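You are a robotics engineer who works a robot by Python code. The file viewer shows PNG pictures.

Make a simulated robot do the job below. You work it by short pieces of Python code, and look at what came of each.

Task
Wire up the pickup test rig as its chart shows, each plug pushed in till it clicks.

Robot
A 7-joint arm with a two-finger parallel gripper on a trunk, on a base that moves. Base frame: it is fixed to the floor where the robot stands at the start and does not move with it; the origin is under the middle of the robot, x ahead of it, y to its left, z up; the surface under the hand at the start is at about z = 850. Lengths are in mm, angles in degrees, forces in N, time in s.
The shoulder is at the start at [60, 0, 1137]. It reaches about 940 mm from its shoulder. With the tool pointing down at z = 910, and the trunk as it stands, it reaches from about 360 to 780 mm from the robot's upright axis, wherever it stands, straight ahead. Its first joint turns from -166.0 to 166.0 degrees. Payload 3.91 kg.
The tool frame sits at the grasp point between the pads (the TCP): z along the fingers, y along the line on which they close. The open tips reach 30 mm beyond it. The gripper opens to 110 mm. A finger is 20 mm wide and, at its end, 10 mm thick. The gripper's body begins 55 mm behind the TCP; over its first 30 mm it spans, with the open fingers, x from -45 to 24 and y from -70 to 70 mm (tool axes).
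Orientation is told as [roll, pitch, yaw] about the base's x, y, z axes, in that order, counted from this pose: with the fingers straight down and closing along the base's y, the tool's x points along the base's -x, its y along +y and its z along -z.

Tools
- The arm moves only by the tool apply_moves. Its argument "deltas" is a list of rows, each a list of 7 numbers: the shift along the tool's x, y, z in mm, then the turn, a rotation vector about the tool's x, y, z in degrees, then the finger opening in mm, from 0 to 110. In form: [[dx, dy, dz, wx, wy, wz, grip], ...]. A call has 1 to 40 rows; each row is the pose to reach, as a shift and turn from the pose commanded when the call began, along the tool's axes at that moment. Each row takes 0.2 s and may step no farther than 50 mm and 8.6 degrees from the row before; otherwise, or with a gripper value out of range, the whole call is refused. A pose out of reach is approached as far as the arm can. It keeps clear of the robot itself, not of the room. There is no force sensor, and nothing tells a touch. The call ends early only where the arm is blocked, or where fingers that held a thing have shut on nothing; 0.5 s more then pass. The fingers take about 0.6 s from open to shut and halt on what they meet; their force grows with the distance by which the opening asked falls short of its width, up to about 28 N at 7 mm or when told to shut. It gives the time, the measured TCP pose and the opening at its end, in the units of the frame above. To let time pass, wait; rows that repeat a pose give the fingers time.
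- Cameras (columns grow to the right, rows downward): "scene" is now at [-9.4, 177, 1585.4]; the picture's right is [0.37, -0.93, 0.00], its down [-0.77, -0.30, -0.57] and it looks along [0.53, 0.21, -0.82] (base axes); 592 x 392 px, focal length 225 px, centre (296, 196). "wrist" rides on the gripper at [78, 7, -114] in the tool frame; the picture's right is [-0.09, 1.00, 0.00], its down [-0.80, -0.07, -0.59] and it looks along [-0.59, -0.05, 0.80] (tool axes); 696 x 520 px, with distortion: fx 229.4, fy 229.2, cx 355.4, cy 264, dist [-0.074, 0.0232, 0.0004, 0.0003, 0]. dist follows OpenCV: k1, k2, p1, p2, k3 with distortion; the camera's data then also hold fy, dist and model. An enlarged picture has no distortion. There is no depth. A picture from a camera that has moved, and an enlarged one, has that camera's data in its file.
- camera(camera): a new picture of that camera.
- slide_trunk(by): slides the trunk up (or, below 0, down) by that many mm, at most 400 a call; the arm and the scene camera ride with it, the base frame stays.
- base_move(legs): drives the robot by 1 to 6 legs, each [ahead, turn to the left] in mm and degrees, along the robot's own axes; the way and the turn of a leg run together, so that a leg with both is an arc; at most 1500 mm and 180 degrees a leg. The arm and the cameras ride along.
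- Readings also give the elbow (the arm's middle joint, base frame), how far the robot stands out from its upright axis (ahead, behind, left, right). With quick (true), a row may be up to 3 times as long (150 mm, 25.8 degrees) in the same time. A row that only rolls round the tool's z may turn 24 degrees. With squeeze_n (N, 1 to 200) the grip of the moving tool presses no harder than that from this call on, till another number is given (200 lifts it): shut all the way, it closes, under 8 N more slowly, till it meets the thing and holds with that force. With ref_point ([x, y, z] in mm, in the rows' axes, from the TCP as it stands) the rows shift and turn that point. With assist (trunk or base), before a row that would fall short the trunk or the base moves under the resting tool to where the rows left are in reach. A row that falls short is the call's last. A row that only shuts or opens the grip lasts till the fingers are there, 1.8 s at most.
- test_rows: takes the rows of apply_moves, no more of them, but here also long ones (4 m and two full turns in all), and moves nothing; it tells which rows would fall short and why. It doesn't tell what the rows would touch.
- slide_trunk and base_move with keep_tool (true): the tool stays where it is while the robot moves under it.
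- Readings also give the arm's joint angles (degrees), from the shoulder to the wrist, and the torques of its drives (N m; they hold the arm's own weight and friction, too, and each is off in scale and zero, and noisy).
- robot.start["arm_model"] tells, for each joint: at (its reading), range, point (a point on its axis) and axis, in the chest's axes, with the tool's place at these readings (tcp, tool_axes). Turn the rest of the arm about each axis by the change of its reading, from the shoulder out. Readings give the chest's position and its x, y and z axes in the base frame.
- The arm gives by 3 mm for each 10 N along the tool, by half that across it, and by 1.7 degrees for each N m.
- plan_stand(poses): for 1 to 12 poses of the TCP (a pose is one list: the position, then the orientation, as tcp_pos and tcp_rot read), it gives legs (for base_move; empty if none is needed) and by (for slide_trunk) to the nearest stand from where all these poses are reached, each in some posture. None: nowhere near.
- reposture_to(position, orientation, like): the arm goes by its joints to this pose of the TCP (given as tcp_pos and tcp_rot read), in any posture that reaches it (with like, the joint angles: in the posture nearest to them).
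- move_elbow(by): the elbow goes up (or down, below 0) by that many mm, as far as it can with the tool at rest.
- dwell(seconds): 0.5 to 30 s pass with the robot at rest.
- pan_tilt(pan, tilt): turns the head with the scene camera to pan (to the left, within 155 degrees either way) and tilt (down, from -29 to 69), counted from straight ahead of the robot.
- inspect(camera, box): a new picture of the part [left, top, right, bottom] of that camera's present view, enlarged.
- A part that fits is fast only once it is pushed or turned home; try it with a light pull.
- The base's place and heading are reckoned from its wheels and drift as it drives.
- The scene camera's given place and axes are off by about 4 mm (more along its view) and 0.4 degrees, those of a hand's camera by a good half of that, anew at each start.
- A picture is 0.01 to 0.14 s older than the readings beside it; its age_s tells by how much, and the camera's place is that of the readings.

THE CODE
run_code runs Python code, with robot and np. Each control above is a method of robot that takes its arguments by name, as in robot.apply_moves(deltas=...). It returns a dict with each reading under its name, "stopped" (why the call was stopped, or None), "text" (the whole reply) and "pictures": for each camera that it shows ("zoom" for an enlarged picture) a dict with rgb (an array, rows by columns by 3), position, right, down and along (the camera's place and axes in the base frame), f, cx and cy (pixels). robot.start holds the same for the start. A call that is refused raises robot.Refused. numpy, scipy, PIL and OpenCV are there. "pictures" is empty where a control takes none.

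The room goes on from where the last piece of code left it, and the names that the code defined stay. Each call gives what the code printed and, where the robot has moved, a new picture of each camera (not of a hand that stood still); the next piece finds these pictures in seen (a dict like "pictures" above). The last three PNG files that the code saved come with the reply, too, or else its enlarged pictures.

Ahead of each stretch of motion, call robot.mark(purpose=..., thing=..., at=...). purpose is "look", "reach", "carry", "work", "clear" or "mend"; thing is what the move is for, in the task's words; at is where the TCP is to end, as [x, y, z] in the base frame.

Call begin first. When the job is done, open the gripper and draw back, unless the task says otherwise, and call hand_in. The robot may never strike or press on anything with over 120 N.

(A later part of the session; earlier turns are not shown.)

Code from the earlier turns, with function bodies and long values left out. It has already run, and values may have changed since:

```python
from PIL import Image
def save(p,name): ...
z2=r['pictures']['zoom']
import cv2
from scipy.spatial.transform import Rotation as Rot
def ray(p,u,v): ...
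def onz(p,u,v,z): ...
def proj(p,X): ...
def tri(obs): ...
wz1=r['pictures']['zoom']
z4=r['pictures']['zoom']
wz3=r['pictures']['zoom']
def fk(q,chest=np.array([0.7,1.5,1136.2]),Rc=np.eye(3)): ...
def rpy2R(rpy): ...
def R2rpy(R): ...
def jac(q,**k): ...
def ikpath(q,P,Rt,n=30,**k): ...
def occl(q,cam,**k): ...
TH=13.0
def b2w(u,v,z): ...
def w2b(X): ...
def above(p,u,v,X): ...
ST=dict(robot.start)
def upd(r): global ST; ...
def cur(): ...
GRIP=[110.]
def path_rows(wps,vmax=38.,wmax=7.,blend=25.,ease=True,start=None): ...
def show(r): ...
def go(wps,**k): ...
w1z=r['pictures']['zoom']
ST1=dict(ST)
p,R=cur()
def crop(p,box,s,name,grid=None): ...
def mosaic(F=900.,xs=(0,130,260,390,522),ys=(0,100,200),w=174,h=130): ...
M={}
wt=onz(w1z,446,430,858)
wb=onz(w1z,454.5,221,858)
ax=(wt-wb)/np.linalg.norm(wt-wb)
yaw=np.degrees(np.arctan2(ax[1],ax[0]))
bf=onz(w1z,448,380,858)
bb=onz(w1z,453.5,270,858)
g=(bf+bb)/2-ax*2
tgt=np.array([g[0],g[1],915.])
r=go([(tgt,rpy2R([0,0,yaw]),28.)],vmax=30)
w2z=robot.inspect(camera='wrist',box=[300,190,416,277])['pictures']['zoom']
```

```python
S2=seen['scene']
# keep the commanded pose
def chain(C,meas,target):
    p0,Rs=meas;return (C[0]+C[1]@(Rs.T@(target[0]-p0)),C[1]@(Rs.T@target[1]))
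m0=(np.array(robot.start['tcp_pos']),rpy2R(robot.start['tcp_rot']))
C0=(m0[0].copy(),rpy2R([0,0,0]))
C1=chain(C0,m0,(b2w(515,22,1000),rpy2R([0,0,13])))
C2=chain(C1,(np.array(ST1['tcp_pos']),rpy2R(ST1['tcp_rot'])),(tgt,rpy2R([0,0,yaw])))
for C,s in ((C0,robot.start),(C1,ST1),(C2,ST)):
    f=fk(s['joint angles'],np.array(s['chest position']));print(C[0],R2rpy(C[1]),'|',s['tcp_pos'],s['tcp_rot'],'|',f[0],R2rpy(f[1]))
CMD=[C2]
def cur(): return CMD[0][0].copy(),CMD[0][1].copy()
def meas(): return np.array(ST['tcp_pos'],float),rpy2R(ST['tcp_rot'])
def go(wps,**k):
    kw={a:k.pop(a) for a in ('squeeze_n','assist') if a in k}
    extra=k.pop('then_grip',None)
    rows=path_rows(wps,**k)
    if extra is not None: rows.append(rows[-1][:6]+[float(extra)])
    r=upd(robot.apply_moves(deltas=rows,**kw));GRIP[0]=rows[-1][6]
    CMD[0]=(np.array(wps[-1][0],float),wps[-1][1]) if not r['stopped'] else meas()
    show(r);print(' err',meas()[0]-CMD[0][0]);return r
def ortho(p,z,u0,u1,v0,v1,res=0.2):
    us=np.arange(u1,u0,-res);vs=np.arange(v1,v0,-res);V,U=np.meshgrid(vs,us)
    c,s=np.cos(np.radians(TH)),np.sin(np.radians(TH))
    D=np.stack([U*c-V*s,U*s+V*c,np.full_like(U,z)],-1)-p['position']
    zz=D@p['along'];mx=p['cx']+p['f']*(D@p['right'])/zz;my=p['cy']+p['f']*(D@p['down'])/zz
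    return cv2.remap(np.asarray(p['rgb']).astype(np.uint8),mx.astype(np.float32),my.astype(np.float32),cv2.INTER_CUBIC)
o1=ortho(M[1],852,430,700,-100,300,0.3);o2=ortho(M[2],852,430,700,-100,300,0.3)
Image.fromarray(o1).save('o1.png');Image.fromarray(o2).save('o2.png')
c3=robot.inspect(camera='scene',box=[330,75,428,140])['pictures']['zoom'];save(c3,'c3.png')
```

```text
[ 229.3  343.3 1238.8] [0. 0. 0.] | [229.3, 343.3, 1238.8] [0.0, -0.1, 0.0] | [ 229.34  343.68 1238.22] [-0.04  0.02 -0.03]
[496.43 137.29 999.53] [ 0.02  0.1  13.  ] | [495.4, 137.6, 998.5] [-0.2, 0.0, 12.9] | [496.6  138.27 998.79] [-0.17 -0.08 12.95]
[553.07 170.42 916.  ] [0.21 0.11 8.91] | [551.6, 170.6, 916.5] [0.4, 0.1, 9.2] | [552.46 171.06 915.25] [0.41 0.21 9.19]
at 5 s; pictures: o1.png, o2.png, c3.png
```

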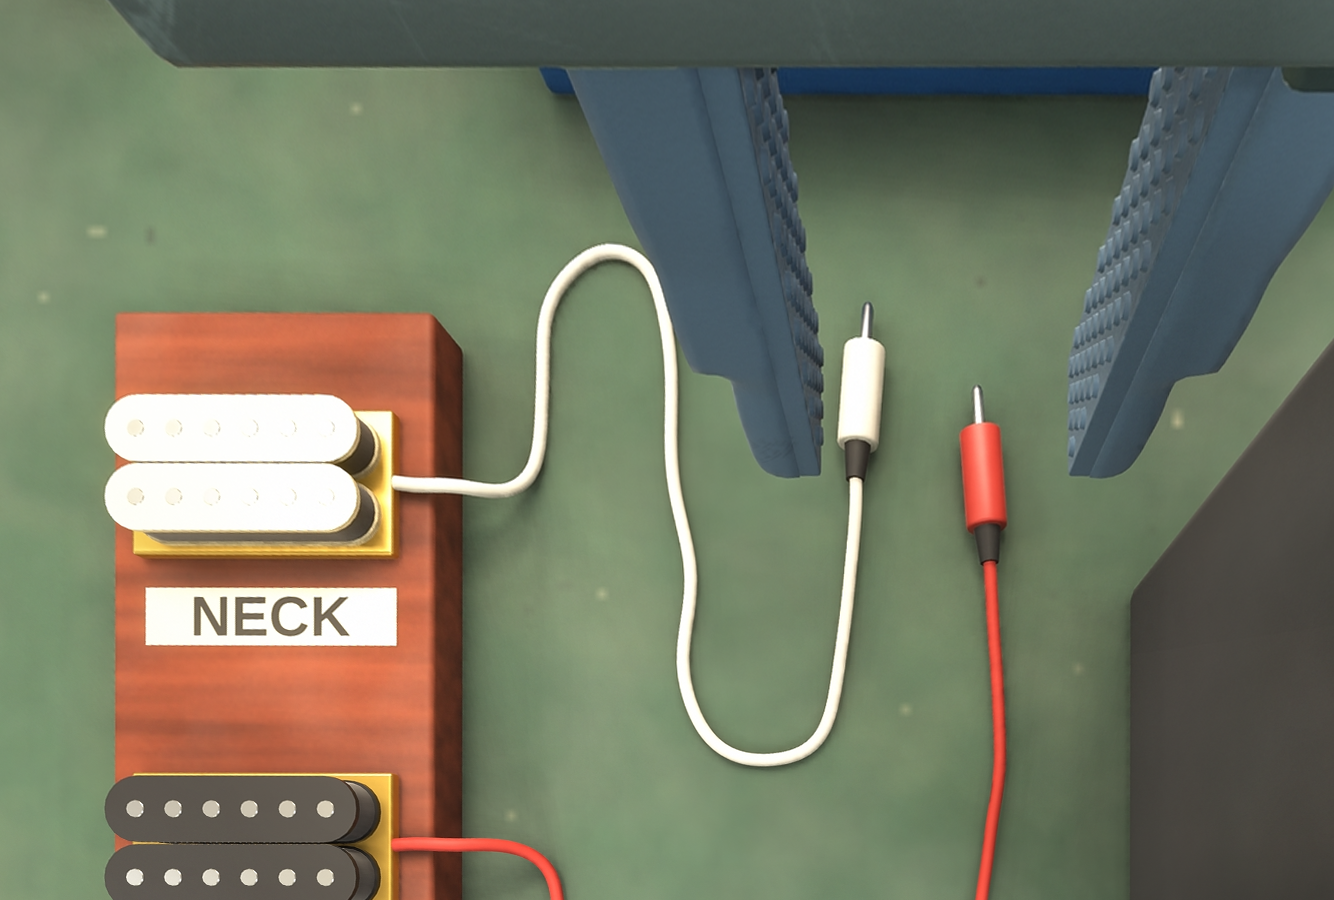

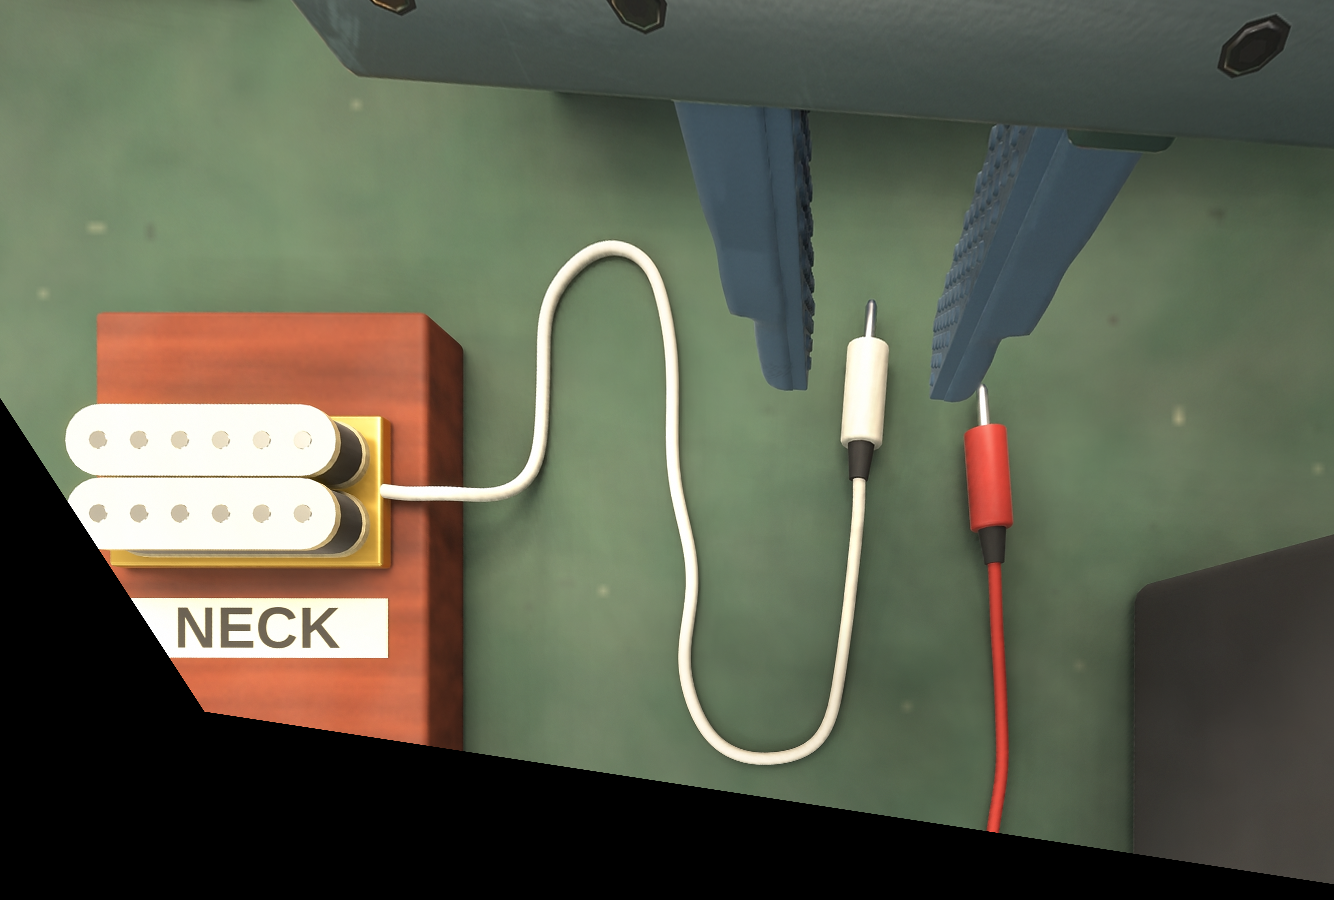

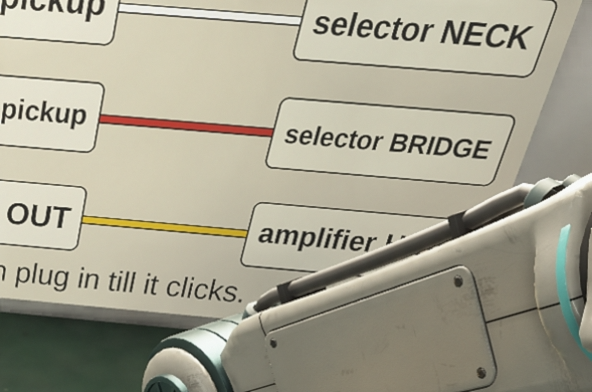

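```python
def nrm(p,u,v): return np.array([(u-p['cx'])/p['f'],(v-p['cy'])/p['f']])
for a,b,o in [(nrm(wz1,116,195),nrm(wz3,179,199),109.8),(nrm(w1z,152,250),nrm(w1z,505,221),39.3),(nrm(w2z,200,186),nrm(w2z,456,165),27.7)]:
    print(a,b,(a+b)/2,np.linalg.norm(a-b),o)
def o2pix(p,x,y,z=852,u1=700,v1=300,res=0.3): return proj(p,b2w(u1-y*res,v1-x*res,z))
o0=ortho(wz1,852,430,700,-100,300,0.3);Image.fromarray(o0).save('o0.png')
crop(wz1,(40,170,200,340),5,'f1.png');crop(wz3,(150,170,310,340),5,'f2.png')
```

```text
[-0.36 -0.17] [ 0.36 -0.23] [ 0.  -0.2] 0.7211915282597655 109.8
[-0.13 -0.19] [ 0.13 -0.21] [-0.  -0.2] 0.26355325170659777 39.3
[-0.1  -0.19] [ 0.09 -0.2 ] [-0.  -0.2] 0.1907469805313135 27.7
at 5 s; pictures: o0.png, f1.png, f2.png
```

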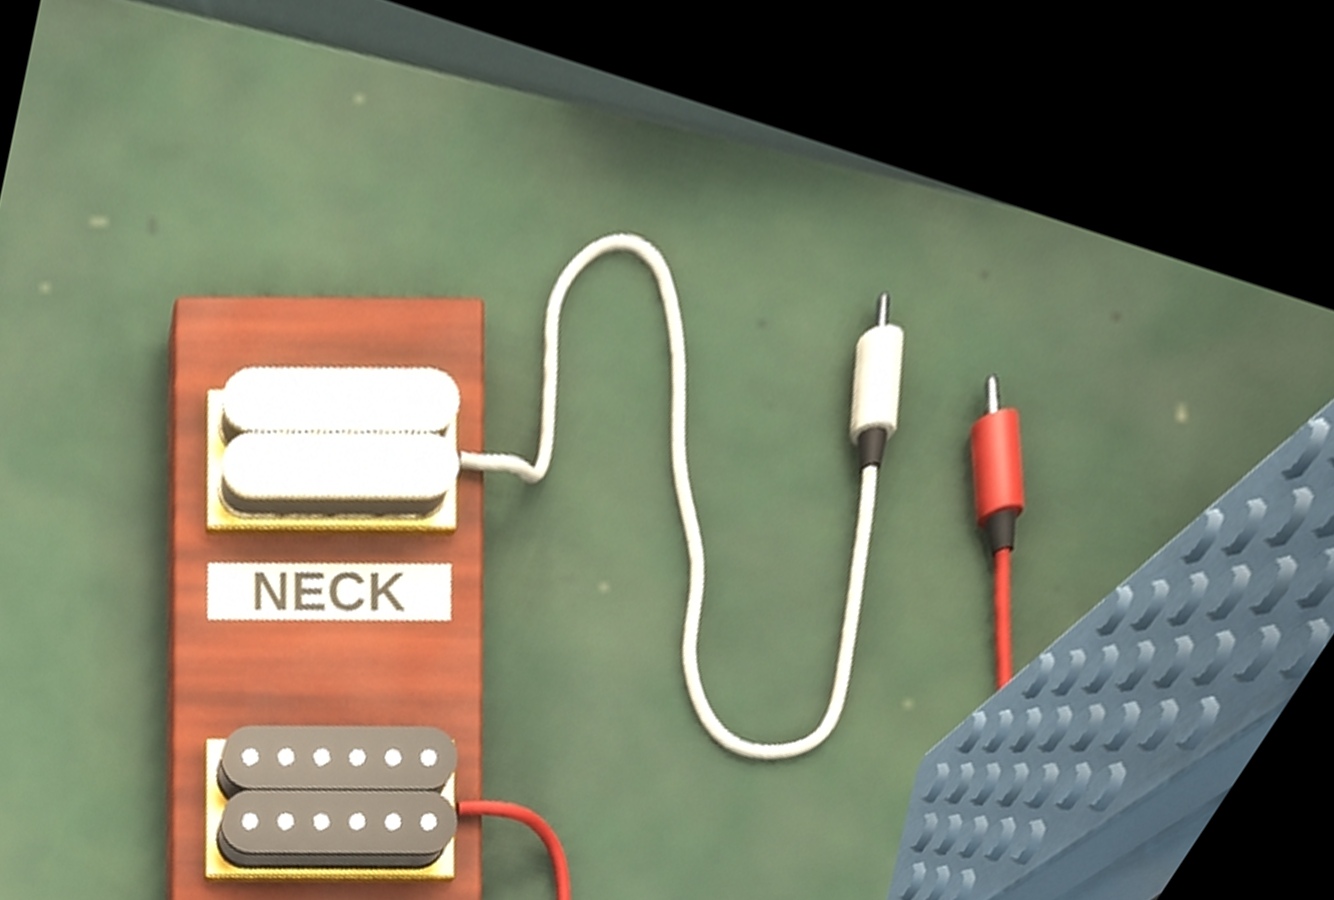

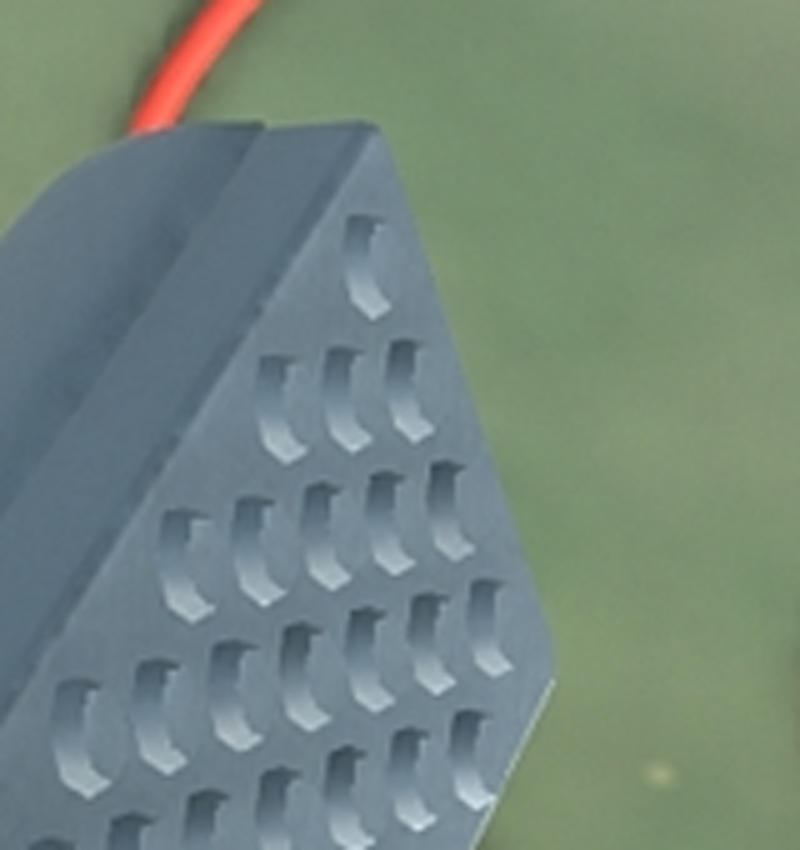

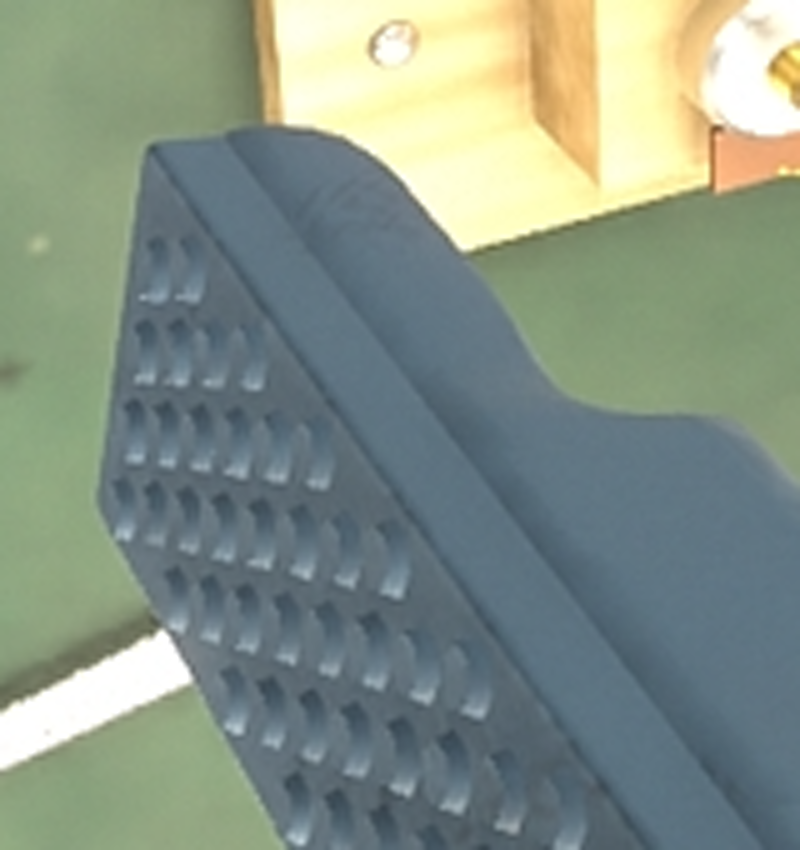

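```python
from scipy.optimize import least_squares
np.set_printoptions(precision=3,suppress=True,linewidth=160)
def camR(p):
    A=np.array([p['right'],p['down'],p['along']],float).T;U,_,Vt=np.linalg.svd(A);return U@Vt
VIEW={}
def addview(k,p,st,cmd=None):
    VIEW[k]=dict(cp=np.array(p['position'],float),cR=camR(p),tp=np.array(st['tcp_pos'],float),tR=rpy2R(st['tcp_rot']),cmd=cmd)
addview(0,wz1,robot.start,C0);addview(1,M[1],ST1,C1);addview(2,M[2],ST,C2)
for k,v in VIEW.items(): print(k,v['tR'].T@(v['cp']-v['tp']),Rot.from_matrix(v['tR'].T@v['cR']).as_rotvec(degrees=True))
HEp=np.mean([v['tR'].T@(v['cp']-v['tp']) for v in VIEW.values()],0);HER=Rot.from_matrix([v['tR'].T@v['cR'] for v in VIEW.values()]).mean().as_matrix()
OBS=[] # (view,name,nx,ny,sigma)
def speck(o,x,y,sgn=1,r=14):
    g=cv2.GaussianBlur(o.astype(np.float32)[...,0 if sgn>0 else 1],(0,0),1.5)[y-r:y+r+1,x-r:x+r+1]*sgn
    g=g-np.median(g);g=np.clip(g-0.5*g.max(),0,None);Y,X=np.mgrid[-r:r+1,-r:r+1]
    return x+(g*X).sum()/g.sum(),y+(g*Y).sum()/g.sum()
sp={'t_a':[(99,222),(97,232),(97,228)],'t_b':[(1182,412),(1177,419),(1179,414)],'t_c':[(604,587),(601,594),(603,591)],'t_d':[(908,704),(905,709),(907,706)],'t_e':[(359,98),(356,108),(356,104)],'t_f':[(45,288),(43,297),(43,294)],'t_g':[None,(1077,668),(1079,665)]}
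for n,l in sp.items():
    for k,(o,p,xy) in enumerate(zip((o0,o1,o2),(wz1,M[1],M[2]),l)):
        if xy is None: continue
        x,y=speck(o,*xy);OBS.append((k,n,*nrm(p,*o2pix(p,x,y)),0.0007))
FING=[(nrm(wz1,115.6,194.6),10,-1,109.8),(nrm(wz3,179,199),10,1,109.8),(nrm(wz1,151,304),-10,-1,109.8),(nrm(wz3,169,270),-10,1,109.8),(nrm(w1z,152,250),10,-1,39.3),(nrm(w1z,505,221),10,1,39.3),(nrm(w2z,200,186),10,-1,27.7),(nrm(w2z,456,165),10,1,27.7)]
for n,l in {'wtip':[(883,293),(868,302),(872,299)],'rtip':[(992,375),(977,385),(982,384)],'wback':[(870,464),(856,477),(860,477)],'rback':[(1002,548),(990,561),(994,562)]}.items():
    for k,(p,xy) in enumerate(zip((wz1,M[1],M[2]),l)): OBS.append((k,n,*nrm(p,*o2pix(p,*xy)),0.002))
def BA(views=None,verbose=True,fixHE=None,sp_=0.5,sr_=0.07):
    ks=[k for k in VIEW if views is None or k in views]
    obs=[o for o in OBS if o[0] in ks]
    names=sorted({o[1] for o in obs if sum(1 for q in obs if q[1]==o[1])>=2});obs=[o for o in obs if o[1] in names]
    X0=[]
    for n in names:
        A=np.zeros((3,3));b=np.zeros(3)
        for o in obs:
            if o[1]==n:
                v=VIEW[o[0]];d=v['cR']@np.array([o[2],o[3],1]);d/=np.linalg.norm(d);Mx=np.eye(3)-np.outer(d,d);A+=Mx;b+=Mx@v['cp']
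        A[2,2]+=1e-3;b[2]+=1e-3*865
        X0.append(np.linalg.solve(A,b))
    nk=len(ks)
    def unpack(x):
        he=(HEp+x[:3],Rot.from_rotvec(x[3:6],degrees=True).as_matrix()@HER);cams={};tools={}
        for i,k in enumerate(ks):
            d=x[8+6*i:14+6*i];v=VIEW[k];tR0=v['cR']@HER.T;tp0=v['cp']-tR0@HEp
            tR=Rot.from_rotvec(d[3:],degrees=True).as_matrix()@tR0;tp=tp0+d[:3]
            cams[k]=(tp+tR@he[0],tR@he[1]);tools[k]=(tp,tR)
        return he,cams,tools,dict(zip(names,x[8+6*nk:].reshape(-1,3)))
    def res(x):
        he,cams,tools,P=unpack(x);r=[]
        for k,n,a,b,s in obs:
            c=cams[k][1].T@(P[n]-cams[k][0]);r+=[(c[0]/c[2]-a)/s,(c[1]/c[2]-b)/s]
        for q,fx,sy,o in FING:
            c=he[1].T@(np.array([fx,sy*(o/2+x[7]),30])-he[0]);r+=list((c[:2]/c[2]-q)/0.002)
        r+=list(x[:3]/2)+list(x[3:6]/0.2)
        for i,k in enumerate(ks):
            w=VIEW[k].get('loose',1);r+=list(x[8+6*i:11+6*i]/sp_/w)+list(x[11+6*i:14+6*i]/sr_/w)
        for n in names:
            if n.startswith('t_'): r.append((P[n][2]-x[6])/0.05)
        return np.array(r)
    x0=np.r_[np.zeros(6),851,0.8,np.zeros(6*nk),np.ravel(X0)]
    s=least_squares(res,x0,loss='soft_l1',f_scale=2);he,cams,tools,P=unpack(s.x)
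    cov=np.linalg.pinv(s.jac.T@s.jac);sd=np.sqrt(np.diag(cov))
    if verbose:
        print('HE',s.x[:6],'bench',s.x[6],'+-',sd[6],'pad',s.x[7],'rms',np.sqrt(np.mean(s.fun[:2*len(obs)]**2)))
        for i,k in enumerate(ks): print(' view',k,s.x[8+6*i:14+6*i],'tool',tools[k][0],'vs cmd',tools[k][0]-VIEW[k]['cmd'][0] if VIEW[k]['cmd'] else None)
        for i,o in enumerate(obs):
            if np.hypot(*s.fun[2*i:2*i+2])>3: print(' outlier',o[:2],s.fun[2*i:2*i+2])
    return dict(he=he,cams=cams,tools=tools,P=P,zb=s.x[6],sd=dict(zip(names,sd[8+6*nk:].reshape(-1,3))))
B=BA()
for n in ('wtip','wback','rtip','rback'): print(n,B['P'][n],w2b(B['P'][n]),B['sd'][n])
```

```text
0 [  78.801    6.1   -114.238] [-27.586 -30.158  91.564]
1 [  78.518    6.606 -114.624] [-27.539 -30.059  91.474]
2 [  77.752    5.455 -114.029] [-27.632 -30.095  91.45 ]
HE [-1.412  0.541  1.098  0.024  0.119  0.023] bench 850.7566356944897 +- 1.0791861399627158 pad 1.037999785450657 rms 0.1947658111505875
 view 0 [-0.138  0.104 -0.18  -0.006  0.044  0.052] tool [ 228.766  343.322 1238.6  ] vs cmd [-0.534  0.022 -0.2  ]
 view 1 [ 0.578 -0.148  0.203  0.029 -0.036 -0.024] tool [495.586 137.953 998.952] vs cmd [-0.848  0.667 -0.581]
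 view 2 [-0.391  0.043 -0.022 -0.024  0.017 -0.031] tool [551.945 170.263 916.242] vs cmd [-1.124 -0.154  0.24 ]
wtip [582.685 174.933 856.738] [607.102  39.374 856.738] [1.922 0.571 2.977]
wback [531.707 166.814 856.965] [555.604  42.931 856.965] [1.09  0.491 2.522]
rtip [565.647 138.382 857.332] [582.278   7.592 857.332] [1.638 0.595 2.864]
rback [516.544 123.263 856.653] [531.033   3.907 856.653] [0.875 0.622 2.179]
at 5 s; pictures: none, as the robot has not moved
```

```python
r=robot.camera(camera='wrist');print(r.keys(),r.get('tcp_pos'),r['pictures']['wrist']['position'],M[2]['position'],ST['pictures'].get('wrist',{}).get('position'))
ax=B['P']['wtip']-B['P']['wback'];ax[2]=0;ax/=np.linalg.norm(ax);yaw=np.degrees(np.arctan2(ax[1],ax[0]))
g=B['P']['wtip']-29*ax;g[2]=882.3;g[0]+=0.8;print(g,yaw)
robot.mark(purpose='reach',thing='NECK pickup plug (white)',at=[float(x) for x in g])
r=go([(g,rpy2R([0,0,yaw]),24.)],vmax=15,then_grip=0)
M[3]=mosaic();addview(3,M[3],ST,cur())
w3z=robot.inspect(camera='wrist',box=[300,190,416,277])['pictures']['zoom']
o3=ortho(M[3],852,430,700,-100,300,0.3);Image.fromarray(o3).save('o.png')
c3=robot.inspect(camera='scene',box=[330,75,428,140])['pictures']['zoom'];save(c3,'c3.png')
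save(w3z,'a.png')
```

```text
dict_keys(['stopped', 'text', 'taken', 'pictures']) None [ 474.3  162.8 1030.7] [ 474.3  162.8 1030.7] None
[554.846 170.372 882.3  ] 9.049357904491144
t 6.8 stopped None tcp [554.0, 169.2, 881.5] bench [577.863  40.241 881.5  ] rot [-0.2, 0.1, 9.3] open 10.2
 q [2.2, 51.8, 29.0, 100.6, -38.4, 38.0, 39.6] tau [-0.15, -23.43, 4.41, -4.82, -0.04, 0.07, 0.01] elbow [380.9, 4.9, 1343.8] chest [0.8, 1.4, 1135.8]
 err [-0.846 -1.172 -0.8  ]
at 7 s; pictures: scene, wrist, o.png, c3.png, a.png
```

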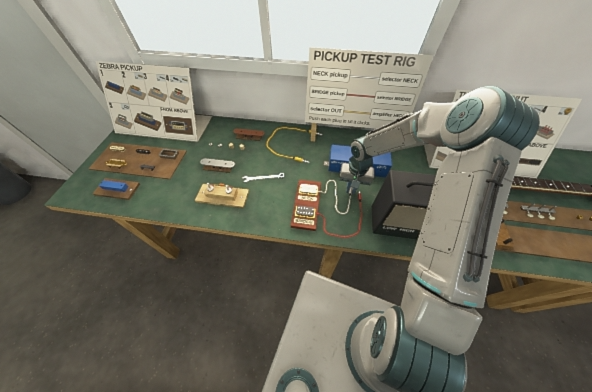

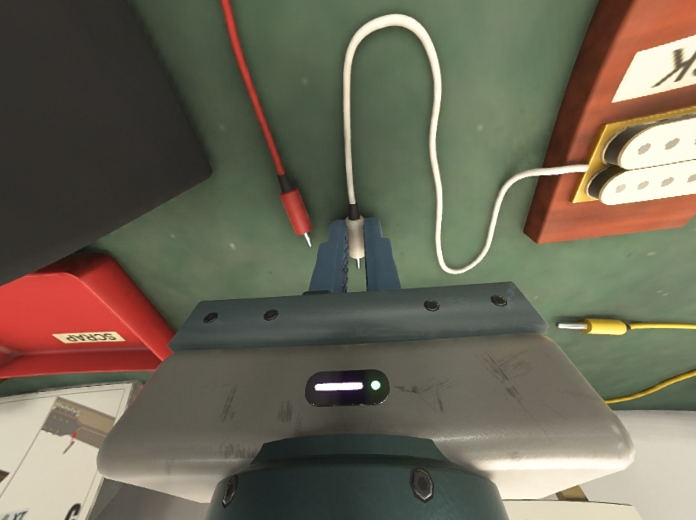

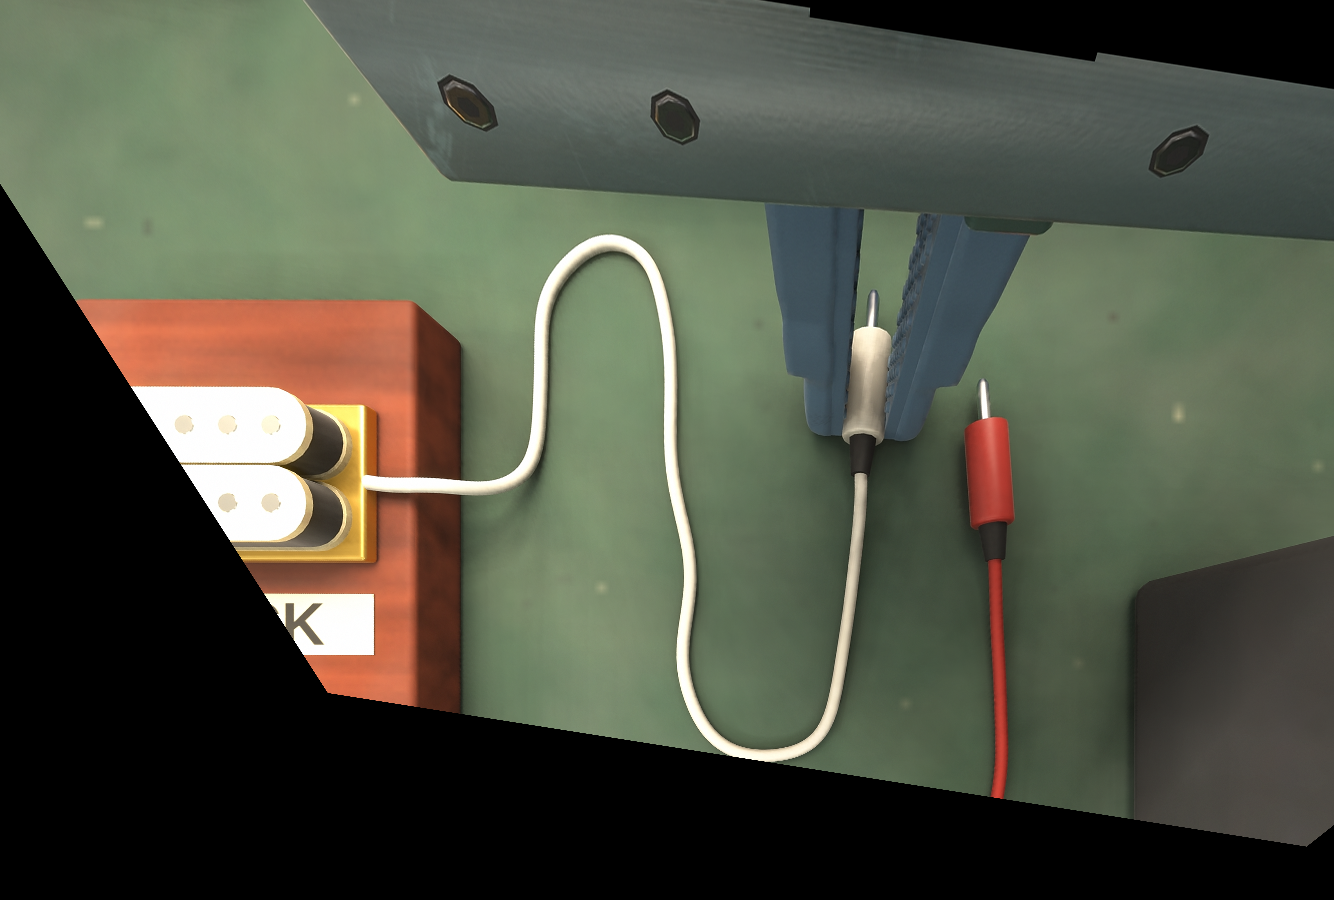

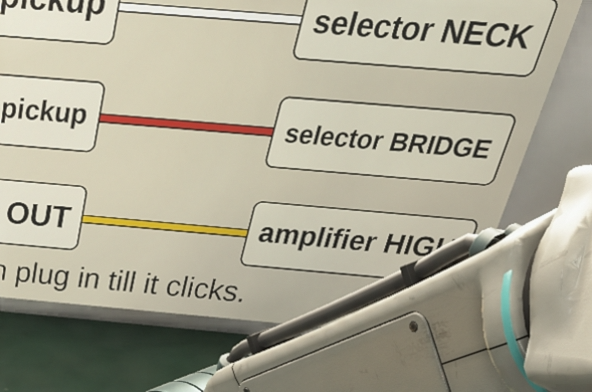

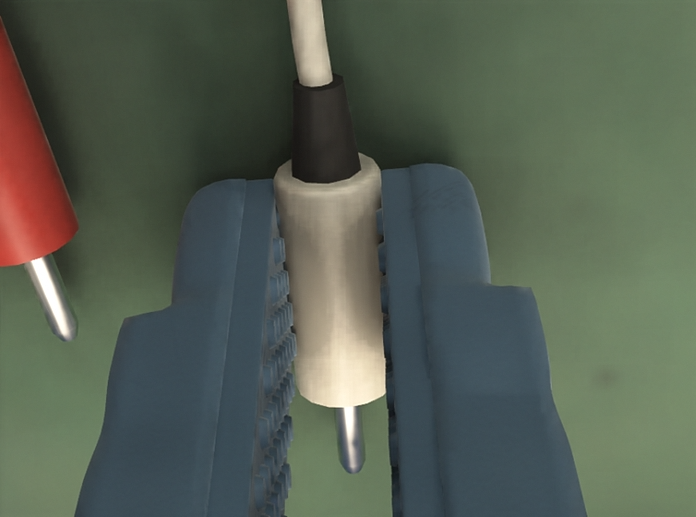

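```python
for n,xy in {'t_a':(94,223),'t_b':(1178,413),'t_c':(601,588),'t_d':(905,704),'t_e':(354,99),'t_g':(1077,663)}.items():
    x,y=speck(o3,*xy);OBS.append((3,n,*nrm(M[3],*o2pix(M[3],x,y)),0.0007))
for n,xy in {'rtip':(983,379),'rback':(994,558)}.items(): OBS.append((3,n,*nrm(M[3],*o2pix(M[3],*xy)),0.002))
B=BA()
def fixcam(p,k):
    q=dict(p);c,R=B['cams'][k];q.update(position=c,right=R[:,0],down=R[:,1],along=R[:,2]);return q
def toolcam(p):
    q=dict(p);c,R=B['he'];q.update(position=c,right=R[:,0],down=R[:,1],along=R[:,2]);return q
q=fixcam(w3z,3);tp,tR=B['tools'][3]
for n,(u,v) in dict(tip=(353.5,472),back=(317.5,87),l=(285,300),r=(383,293)).items(): print(n,tR.T@(onz(q,u,v,B['zb']+6)-tp))
# scene camera correction
pts=[(z4,414,87,B['P']['wtip']),(z4,460,118,B['P']['rtip']),(z4,408.5,143,B['P']['wback']),(z4,465.5,180,B['P']['rback'])]
for p,u,v,X in pts: print(w2b(onz(p,u,v,X[2]))-w2b(X))
def onu(p,u,v,U):
    o,d=ray(p,u,v);o=w2b(o);d=w2b(d);return o+d*(U-o[0])/d[0]
q1=fixcam(M[1],1)
for xy in [(800,95),(1130,96),(560,94)]: print('box foot',w2b(onz(q1,*o2pix(M[1],*xy),B['zb'])))
print(w2b(onz(z2,57,268,B['zb'])),w2b(onz(z2,432,309,B['zb'])))
for n,(u,v) in dict(BRIDGE=(110.5,235.5),MIDDLE=(199.5,245),NECK=(289,255),OUT=(396.5,266.5)).items(): print(n,onu(z2,u,v,679.5))
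crop(w3z,(290,370,420,500),7,'a.png')
```

```text
HE [-1.287  0.498  1.176  0.018  0.067  0.005] bench 850.902406914784 +- 0.9799909757438402 pad 1.0344657927050256 rms 0.21830490493148413
 view 0 [-0.127  0.133 -0.166  0.001  0.041  0.054] tool [ 228.777  343.351 1238.614] vs cmd [-0.523  0.051 -0.186]
 view 1 [ 0.92  -0.023  0.245  0.038 -0.052 -0.037] tool [495.929 138.078 998.994] vs cmd [-0.506  0.792 -0.539]
 view 2 [ 0.02   0.2    0.114 -0.017 -0.001 -0.049] tool [552.355 170.421 916.378] vs cmd [-0.713  0.004  0.376]
 view 3 [-0.696 -0.32  -0.191 -0.022  0.028  0.032] tool [554.484 170.195 882.542] vs cmd [-0.362 -0.177  0.242]
tip [-30.082  -0.18   25.632]
back [22.28   0.076 25.645]
l [-3.619 -6.26  25.648]
r [-3.676  5.407 25.63 ]
[ 2.549 -2.612  0.   ]
[ 3.997 -3.454  0.   ]
[ 3.528 -2.996  0.   ]
[ 3.131 -3.438  0.   ]
box foot [673.63   60.127 850.902]
box foot [673.248 -38.903 850.902]
box foot [673.991 132.156 850.902]
[679.014 132.836 850.902] [ 680.811 -108.049  850.902]
BRIDGE [679.5   103.215 886.895]
MIDDLE [679.5    47.323 887.384]
NECK [679.5    -8.361 887.465]
OUT [679.5   -74.344 888.022]
at 7 s; pictures: a.png
```

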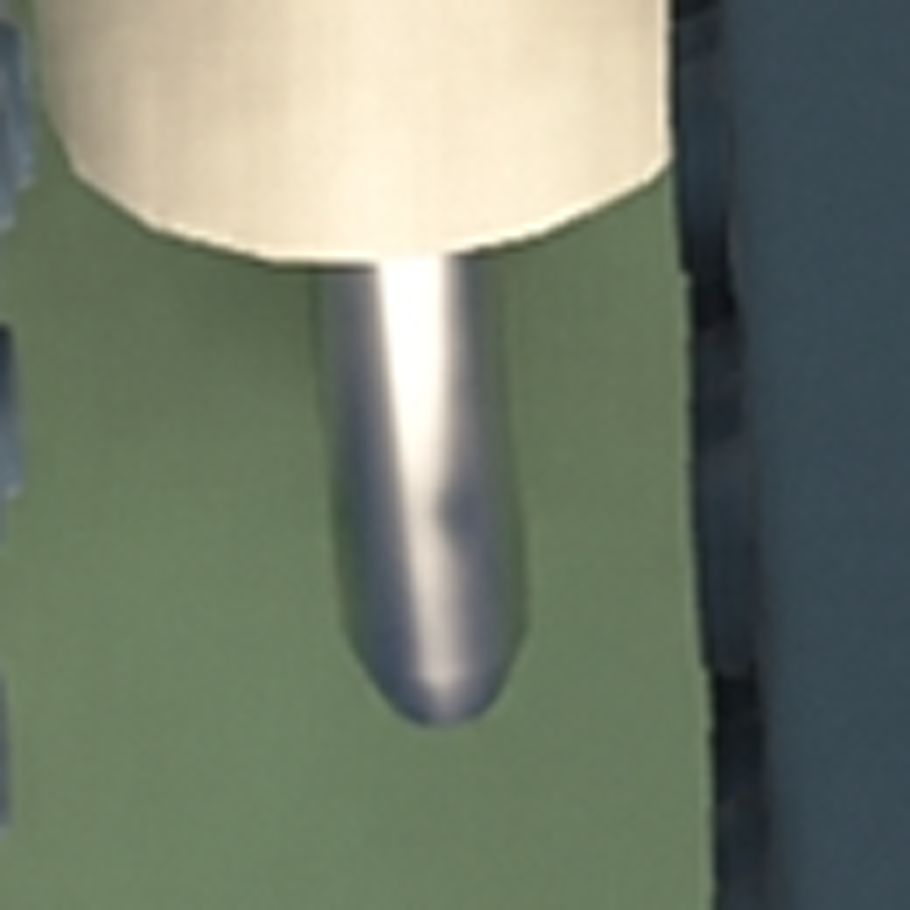

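```python
p,R=cur();RB=rpy2R([0,0,13])
robot.mark(purpose='carry',thing='NECK pickup plug to selector NECK',at=[float(x) for x in b2w(638,-6,912)])
r=go([(p+[0,0,25],R,0.),(b2w(620,-3,935),RB,0.)],vmax=25,blend=20)
M[4]=mosaic();addview(4,M[4],ST,cur())
w4z=robot.inspect(camera='wrist',box=[300,210,416,297])['pictures']['zoom']
o4=ortho(M[4],852,430,700,-100,300,0.3);Image.fromarray(o4).save('o.png')
def face(p,U,v0,v1,z0,z1,res=0.2):
    vs=np.arange(v1,v0,-res);zs=np.arange(z1,z0,-res);V,Z=np.meshgrid(vs,zs)
    c,s=np.cos(np.radians(TH)),np.sin(np.radians(TH))
    D=np.stack([U*c-V*s,U*s+V*c,Z],-1)-p['position']
    zz=D@p['along'];mx=p['cx']+p['f']*(D@p['right'])/zz;my=p['cy']+p['f']*(D@p['down'])/zz
    return cv2.remap(np.asarray(p['rgb']).astype(np.uint8),mx.astype(np.float32),my.astype(np.float32),cv2.INTER_CUBIC)
f4=face(M[4],673,-120,150,840,925);Image.fromarray(f4).save('f.png')
save(w4z,'a.png')
```

```text
t 8.5 stopped None tcp [603.8, 136.3, 934.6] bench [618.985  -3.019 934.6  ] rot [0.0, 0.0, 12.9] open 10.4
 q [8.9, 51.1, 34.3, 92.3, -36.2, 48.1, 27.5] tau [-0.7, -24.13, 4.66, -5.33, -0.13, -0.02, 0.06] elbow [372.6, -29.0, 1349.1] chest [0.9, 1.3, 1135.9]
 err [-0.984 -0.247 -0.4  ]
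at 8 s; pictures: scene, wrist, o.png, f.png, a.png
```

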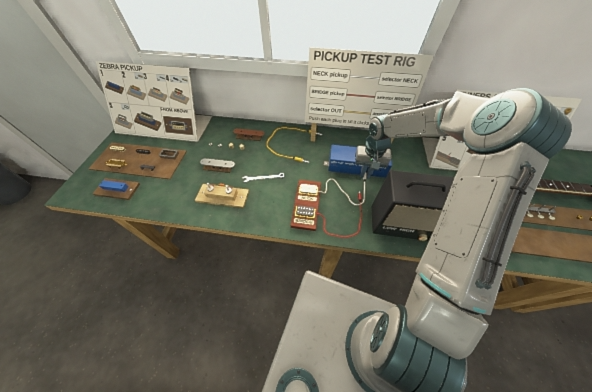

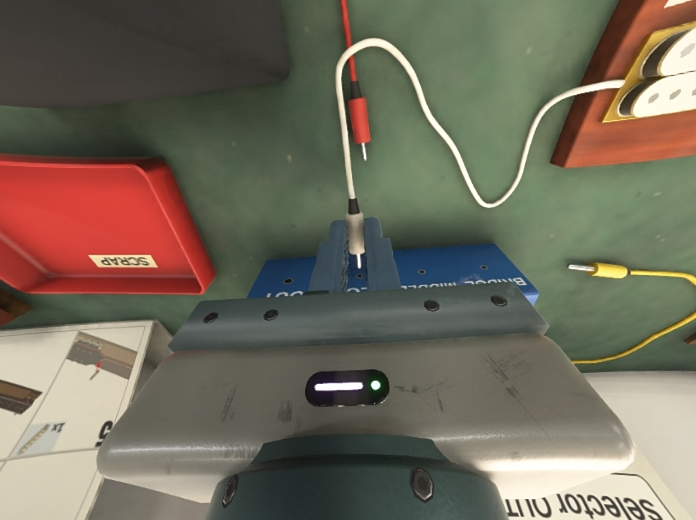

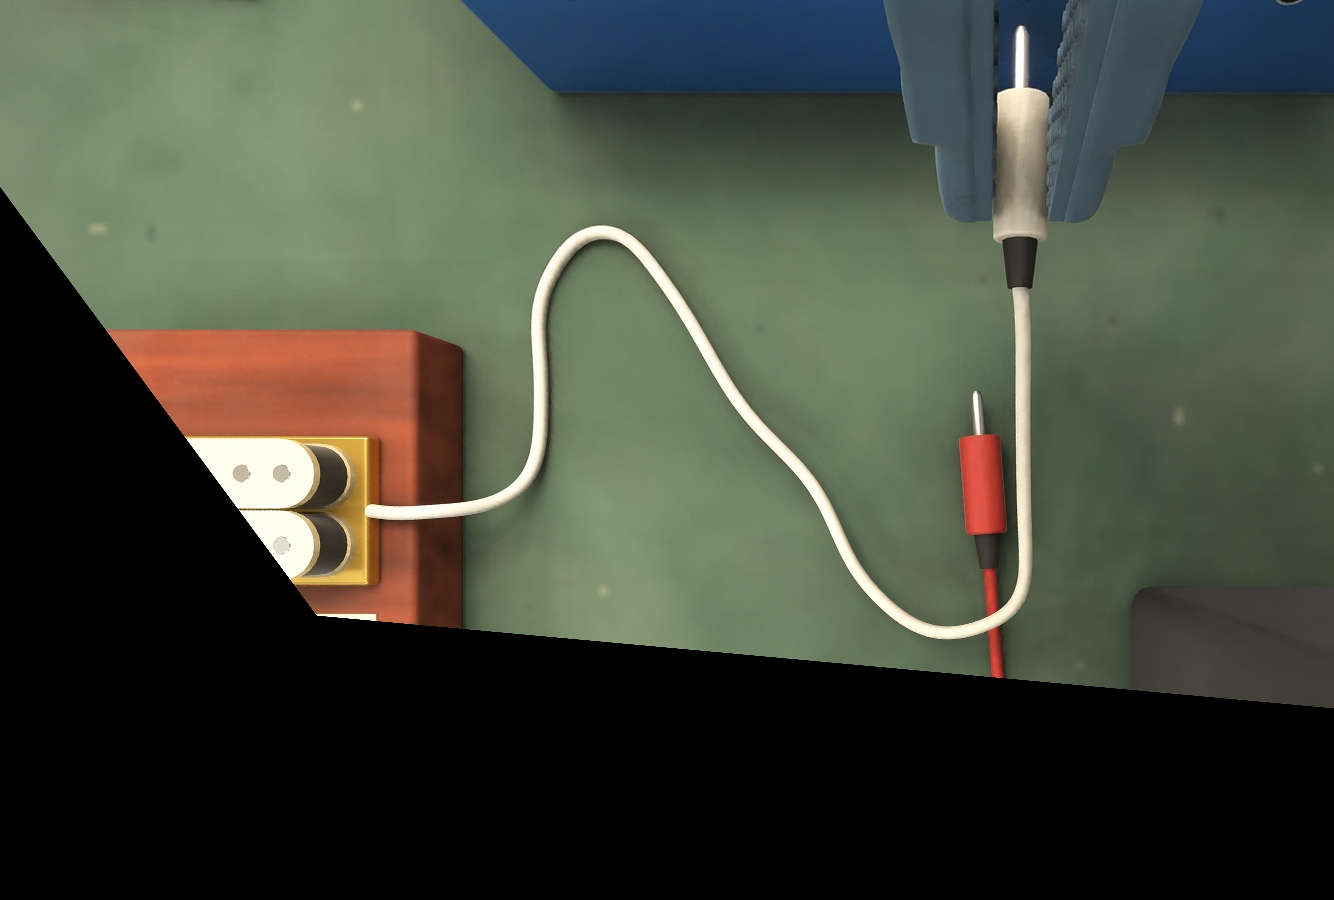

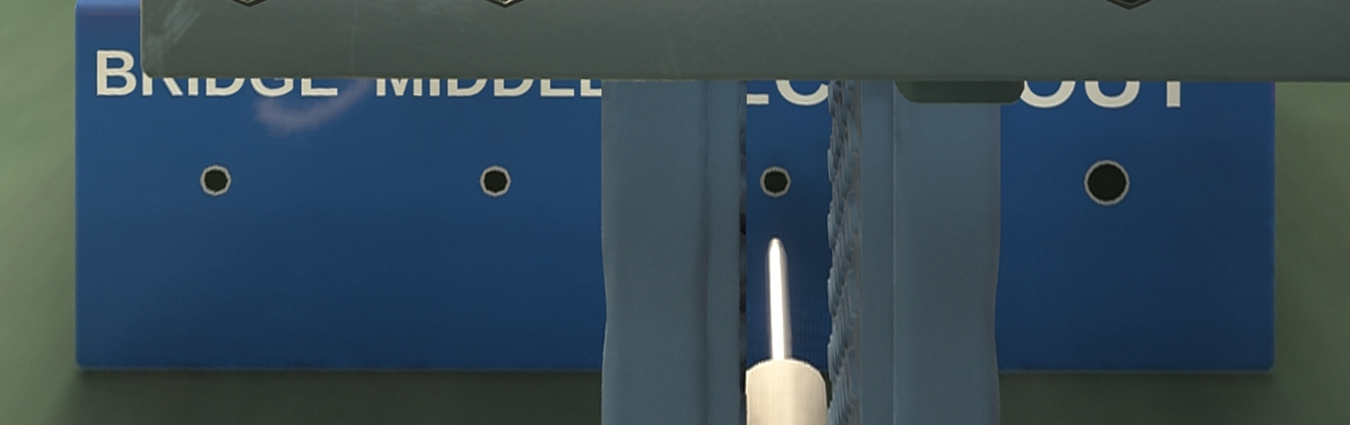

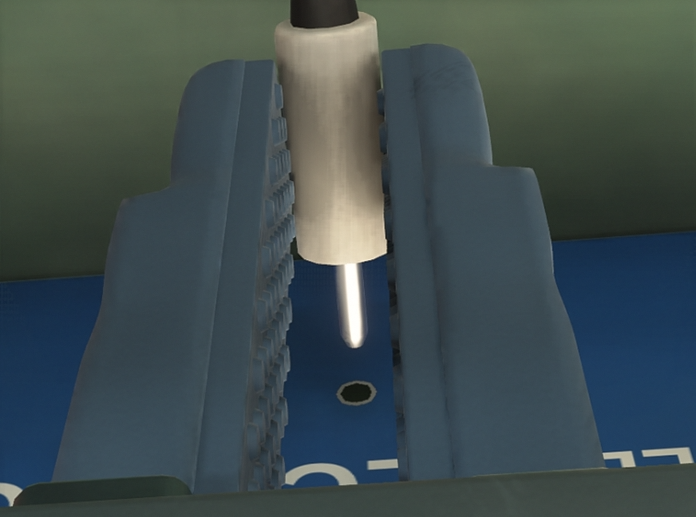

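```python
for n,xy in {'t_a':(98,229),'t_b':(1179,415),'t_c':(603,591),'t_e':(357,105),'t_g':(1080,665)}.items():
    x,y=speck(o4,*xy);OBS.append((4,n,*nrm(M[4],*o2pix(M[4],x,y)),0.0007))
def f2pix(p,x,y,U=673,v1=150,z1=925,res=0.2): return proj(p,b2w(U,v1-x*res,z1-y*res))
def ring(f,x,y,r=28):
    g=f[y-r:y+r+1,x-r:x+r+1,0].astype(np.float32);Y,X=np.mgrid[-r:r+1,-r:r+1]
    w=np.clip(g-(np.median(g)+0.4*(g.max()-np.median(g))),0,None);m=w>0
    s=least_squares(lambda c:np.sqrt(w[m])*(np.hypot(X[m]-c[0],Y[m]-c[1])-c[2]),[0,0,r/2]).x
    return x+s[0],y+s[1],s[2]
for n,xy in dict(BRIDGE=(215,180),MIDDLE=(495,181),NECK=(775,182),OUT=(1107,182)).items():
    x,y,rr=ring(f4,*xy,r=26 if n=='OUT' else 20);print(n,150-x*.2,925-y*.2,rr*.2);OBS.append((4,n,*nrm(M[4],*f2pix(M[4],x,y)),0.0004))
OBS[:]=[o for o in OBS if o[1] not in('wtip','wback','rtip','rback')]
B=BA()
# plug as convex pieces of revolution: (s, r), s=0 at the barrel's front face, positive to the tip
SMALL=dict(pin=[(0,1.75),(12.25,1.75),(14,0.8)],barrel=[(-28,5.2),(-27.2,6),(0,6)],boot=[(-38,2.6),(-28,3.9)])
def circ(c,a,s,r,n=48):
    e1=np.cross(a,[0.01,0.02,1.]);e1/=np.linalg.norm(e1);e2=np.cross(a,e1);t=np.linspace(0,2*np.pi,n,endpoint=False)
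    return c+a*s+r*(np.outer(np.cos(t),e1)+np.outer(np.sin(t),e2))
def pj(p,X):
    D=X-p['position'];z=D@p['along'];return np.stack([p['cx']+p['f']*(D@p['right'])/z,p['cy']+p['f']*(D@p['down'])/z],-1)
def hulls(p,c,a,model):
    out={}
    for k,pr in model.items():
        U=pj(p,np.vstack([circ(c,a,s,r) for s,r in pr]));out[k]=U[cv2.convexHull(U.astype(np.float32),returnPoints=False)[:,0]]
    return out
def draw(p,c,a,model,name,box=None,s=2):
    im=cv2.resize(np.asarray(p['rgb']).astype(np.uint8),None,fx=s,fy=s,interpolation=cv2.INTER_CUBIC)
    for h in hulls(p,c,a,model).values(): cv2.polylines(im,[np.round(((h+0.5)*s-0.5)*16).astype(np.int32)],True,(255,0,255),1,cv2.LINE_AA,4)
    if box: im=im[box[1]*s:box[3]*s,box[0]*s:box[2]*s]
    if name: Image.fromarray(im).save(name)
    return im
def axis_t(pitch,yaw): # tool frame: forward=-x, up=-z, left=+y
    a,b=np.radians([pitch,yaw]);return np.array([-np.cos(a)*np.cos(b),np.cos(a)*np.sin(b),-np.sin(a)])
w4y=robot.inspect(camera='wrist',box=[300,190,416,277])['pictures']['zoom']
i1=draw(toolcam(w3z),np.array([-15.4,-0.15,25.63]),axis_t(0,-0.3),SMALL,None,(240,0,440,500))
i2=draw(toolcam(w4y),np.array([-15.4,-0.15,28]),axis_t(12,-0.3),SMALL,None,(240,0,440,500))
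i3=crop(w4y,(240,0,440,500),2,'x.png')
Image.fromarray(np.hstack([i1,i2,i3])).save('x.png')
```

```text
BRIDGE 106.95842772847095 889.0219202580178 2.6475038531201203
MIDDLE 51.02067616749078 888.8646297915582 2.65401027496858
NECK -4.992677119636255 888.7423184270311 2.6558711844361884
OUT -71.28664402884212 888.5776656066314 4.122015815834533
HE [-1.308  0.511  1.167  0.019  0.074  0.013] bench 850.8249790810785 +- 0.9379986311831974 pad 1.0342862170396243 rms 0.25091163718969367
 view 0 [-0.118  0.141 -0.176 -0.002  0.042  0.063] tool [ 228.786  343.359 1238.604] vs cmd [-0.514  0.059 -0.196]
 view 1 [ 0.881 -0.067  0.269  0.03  -0.05  -0.026] tool [495.889 138.034 999.018] vs cmd [-0.545  0.749 -0.515]
 view 2 [-0.017  0.153  0.101 -0.024  0.002 -0.037] tool [552.319 170.374 916.364] vs cmd [-0.75  -0.043  0.362]
 view 3 [-0.734 -0.367 -0.215 -0.029  0.033  0.045] tool [554.446 170.149 882.518] vs cmd [-0.4   -0.223  0.218]
 view 4 [ 0.065  0.121  0.024  0.026 -0.007 -0.043] tool [604.42  136.686 935.021] vs cmd [-0.364  0.139  0.021]
at 8 s; pictures: x.png
```

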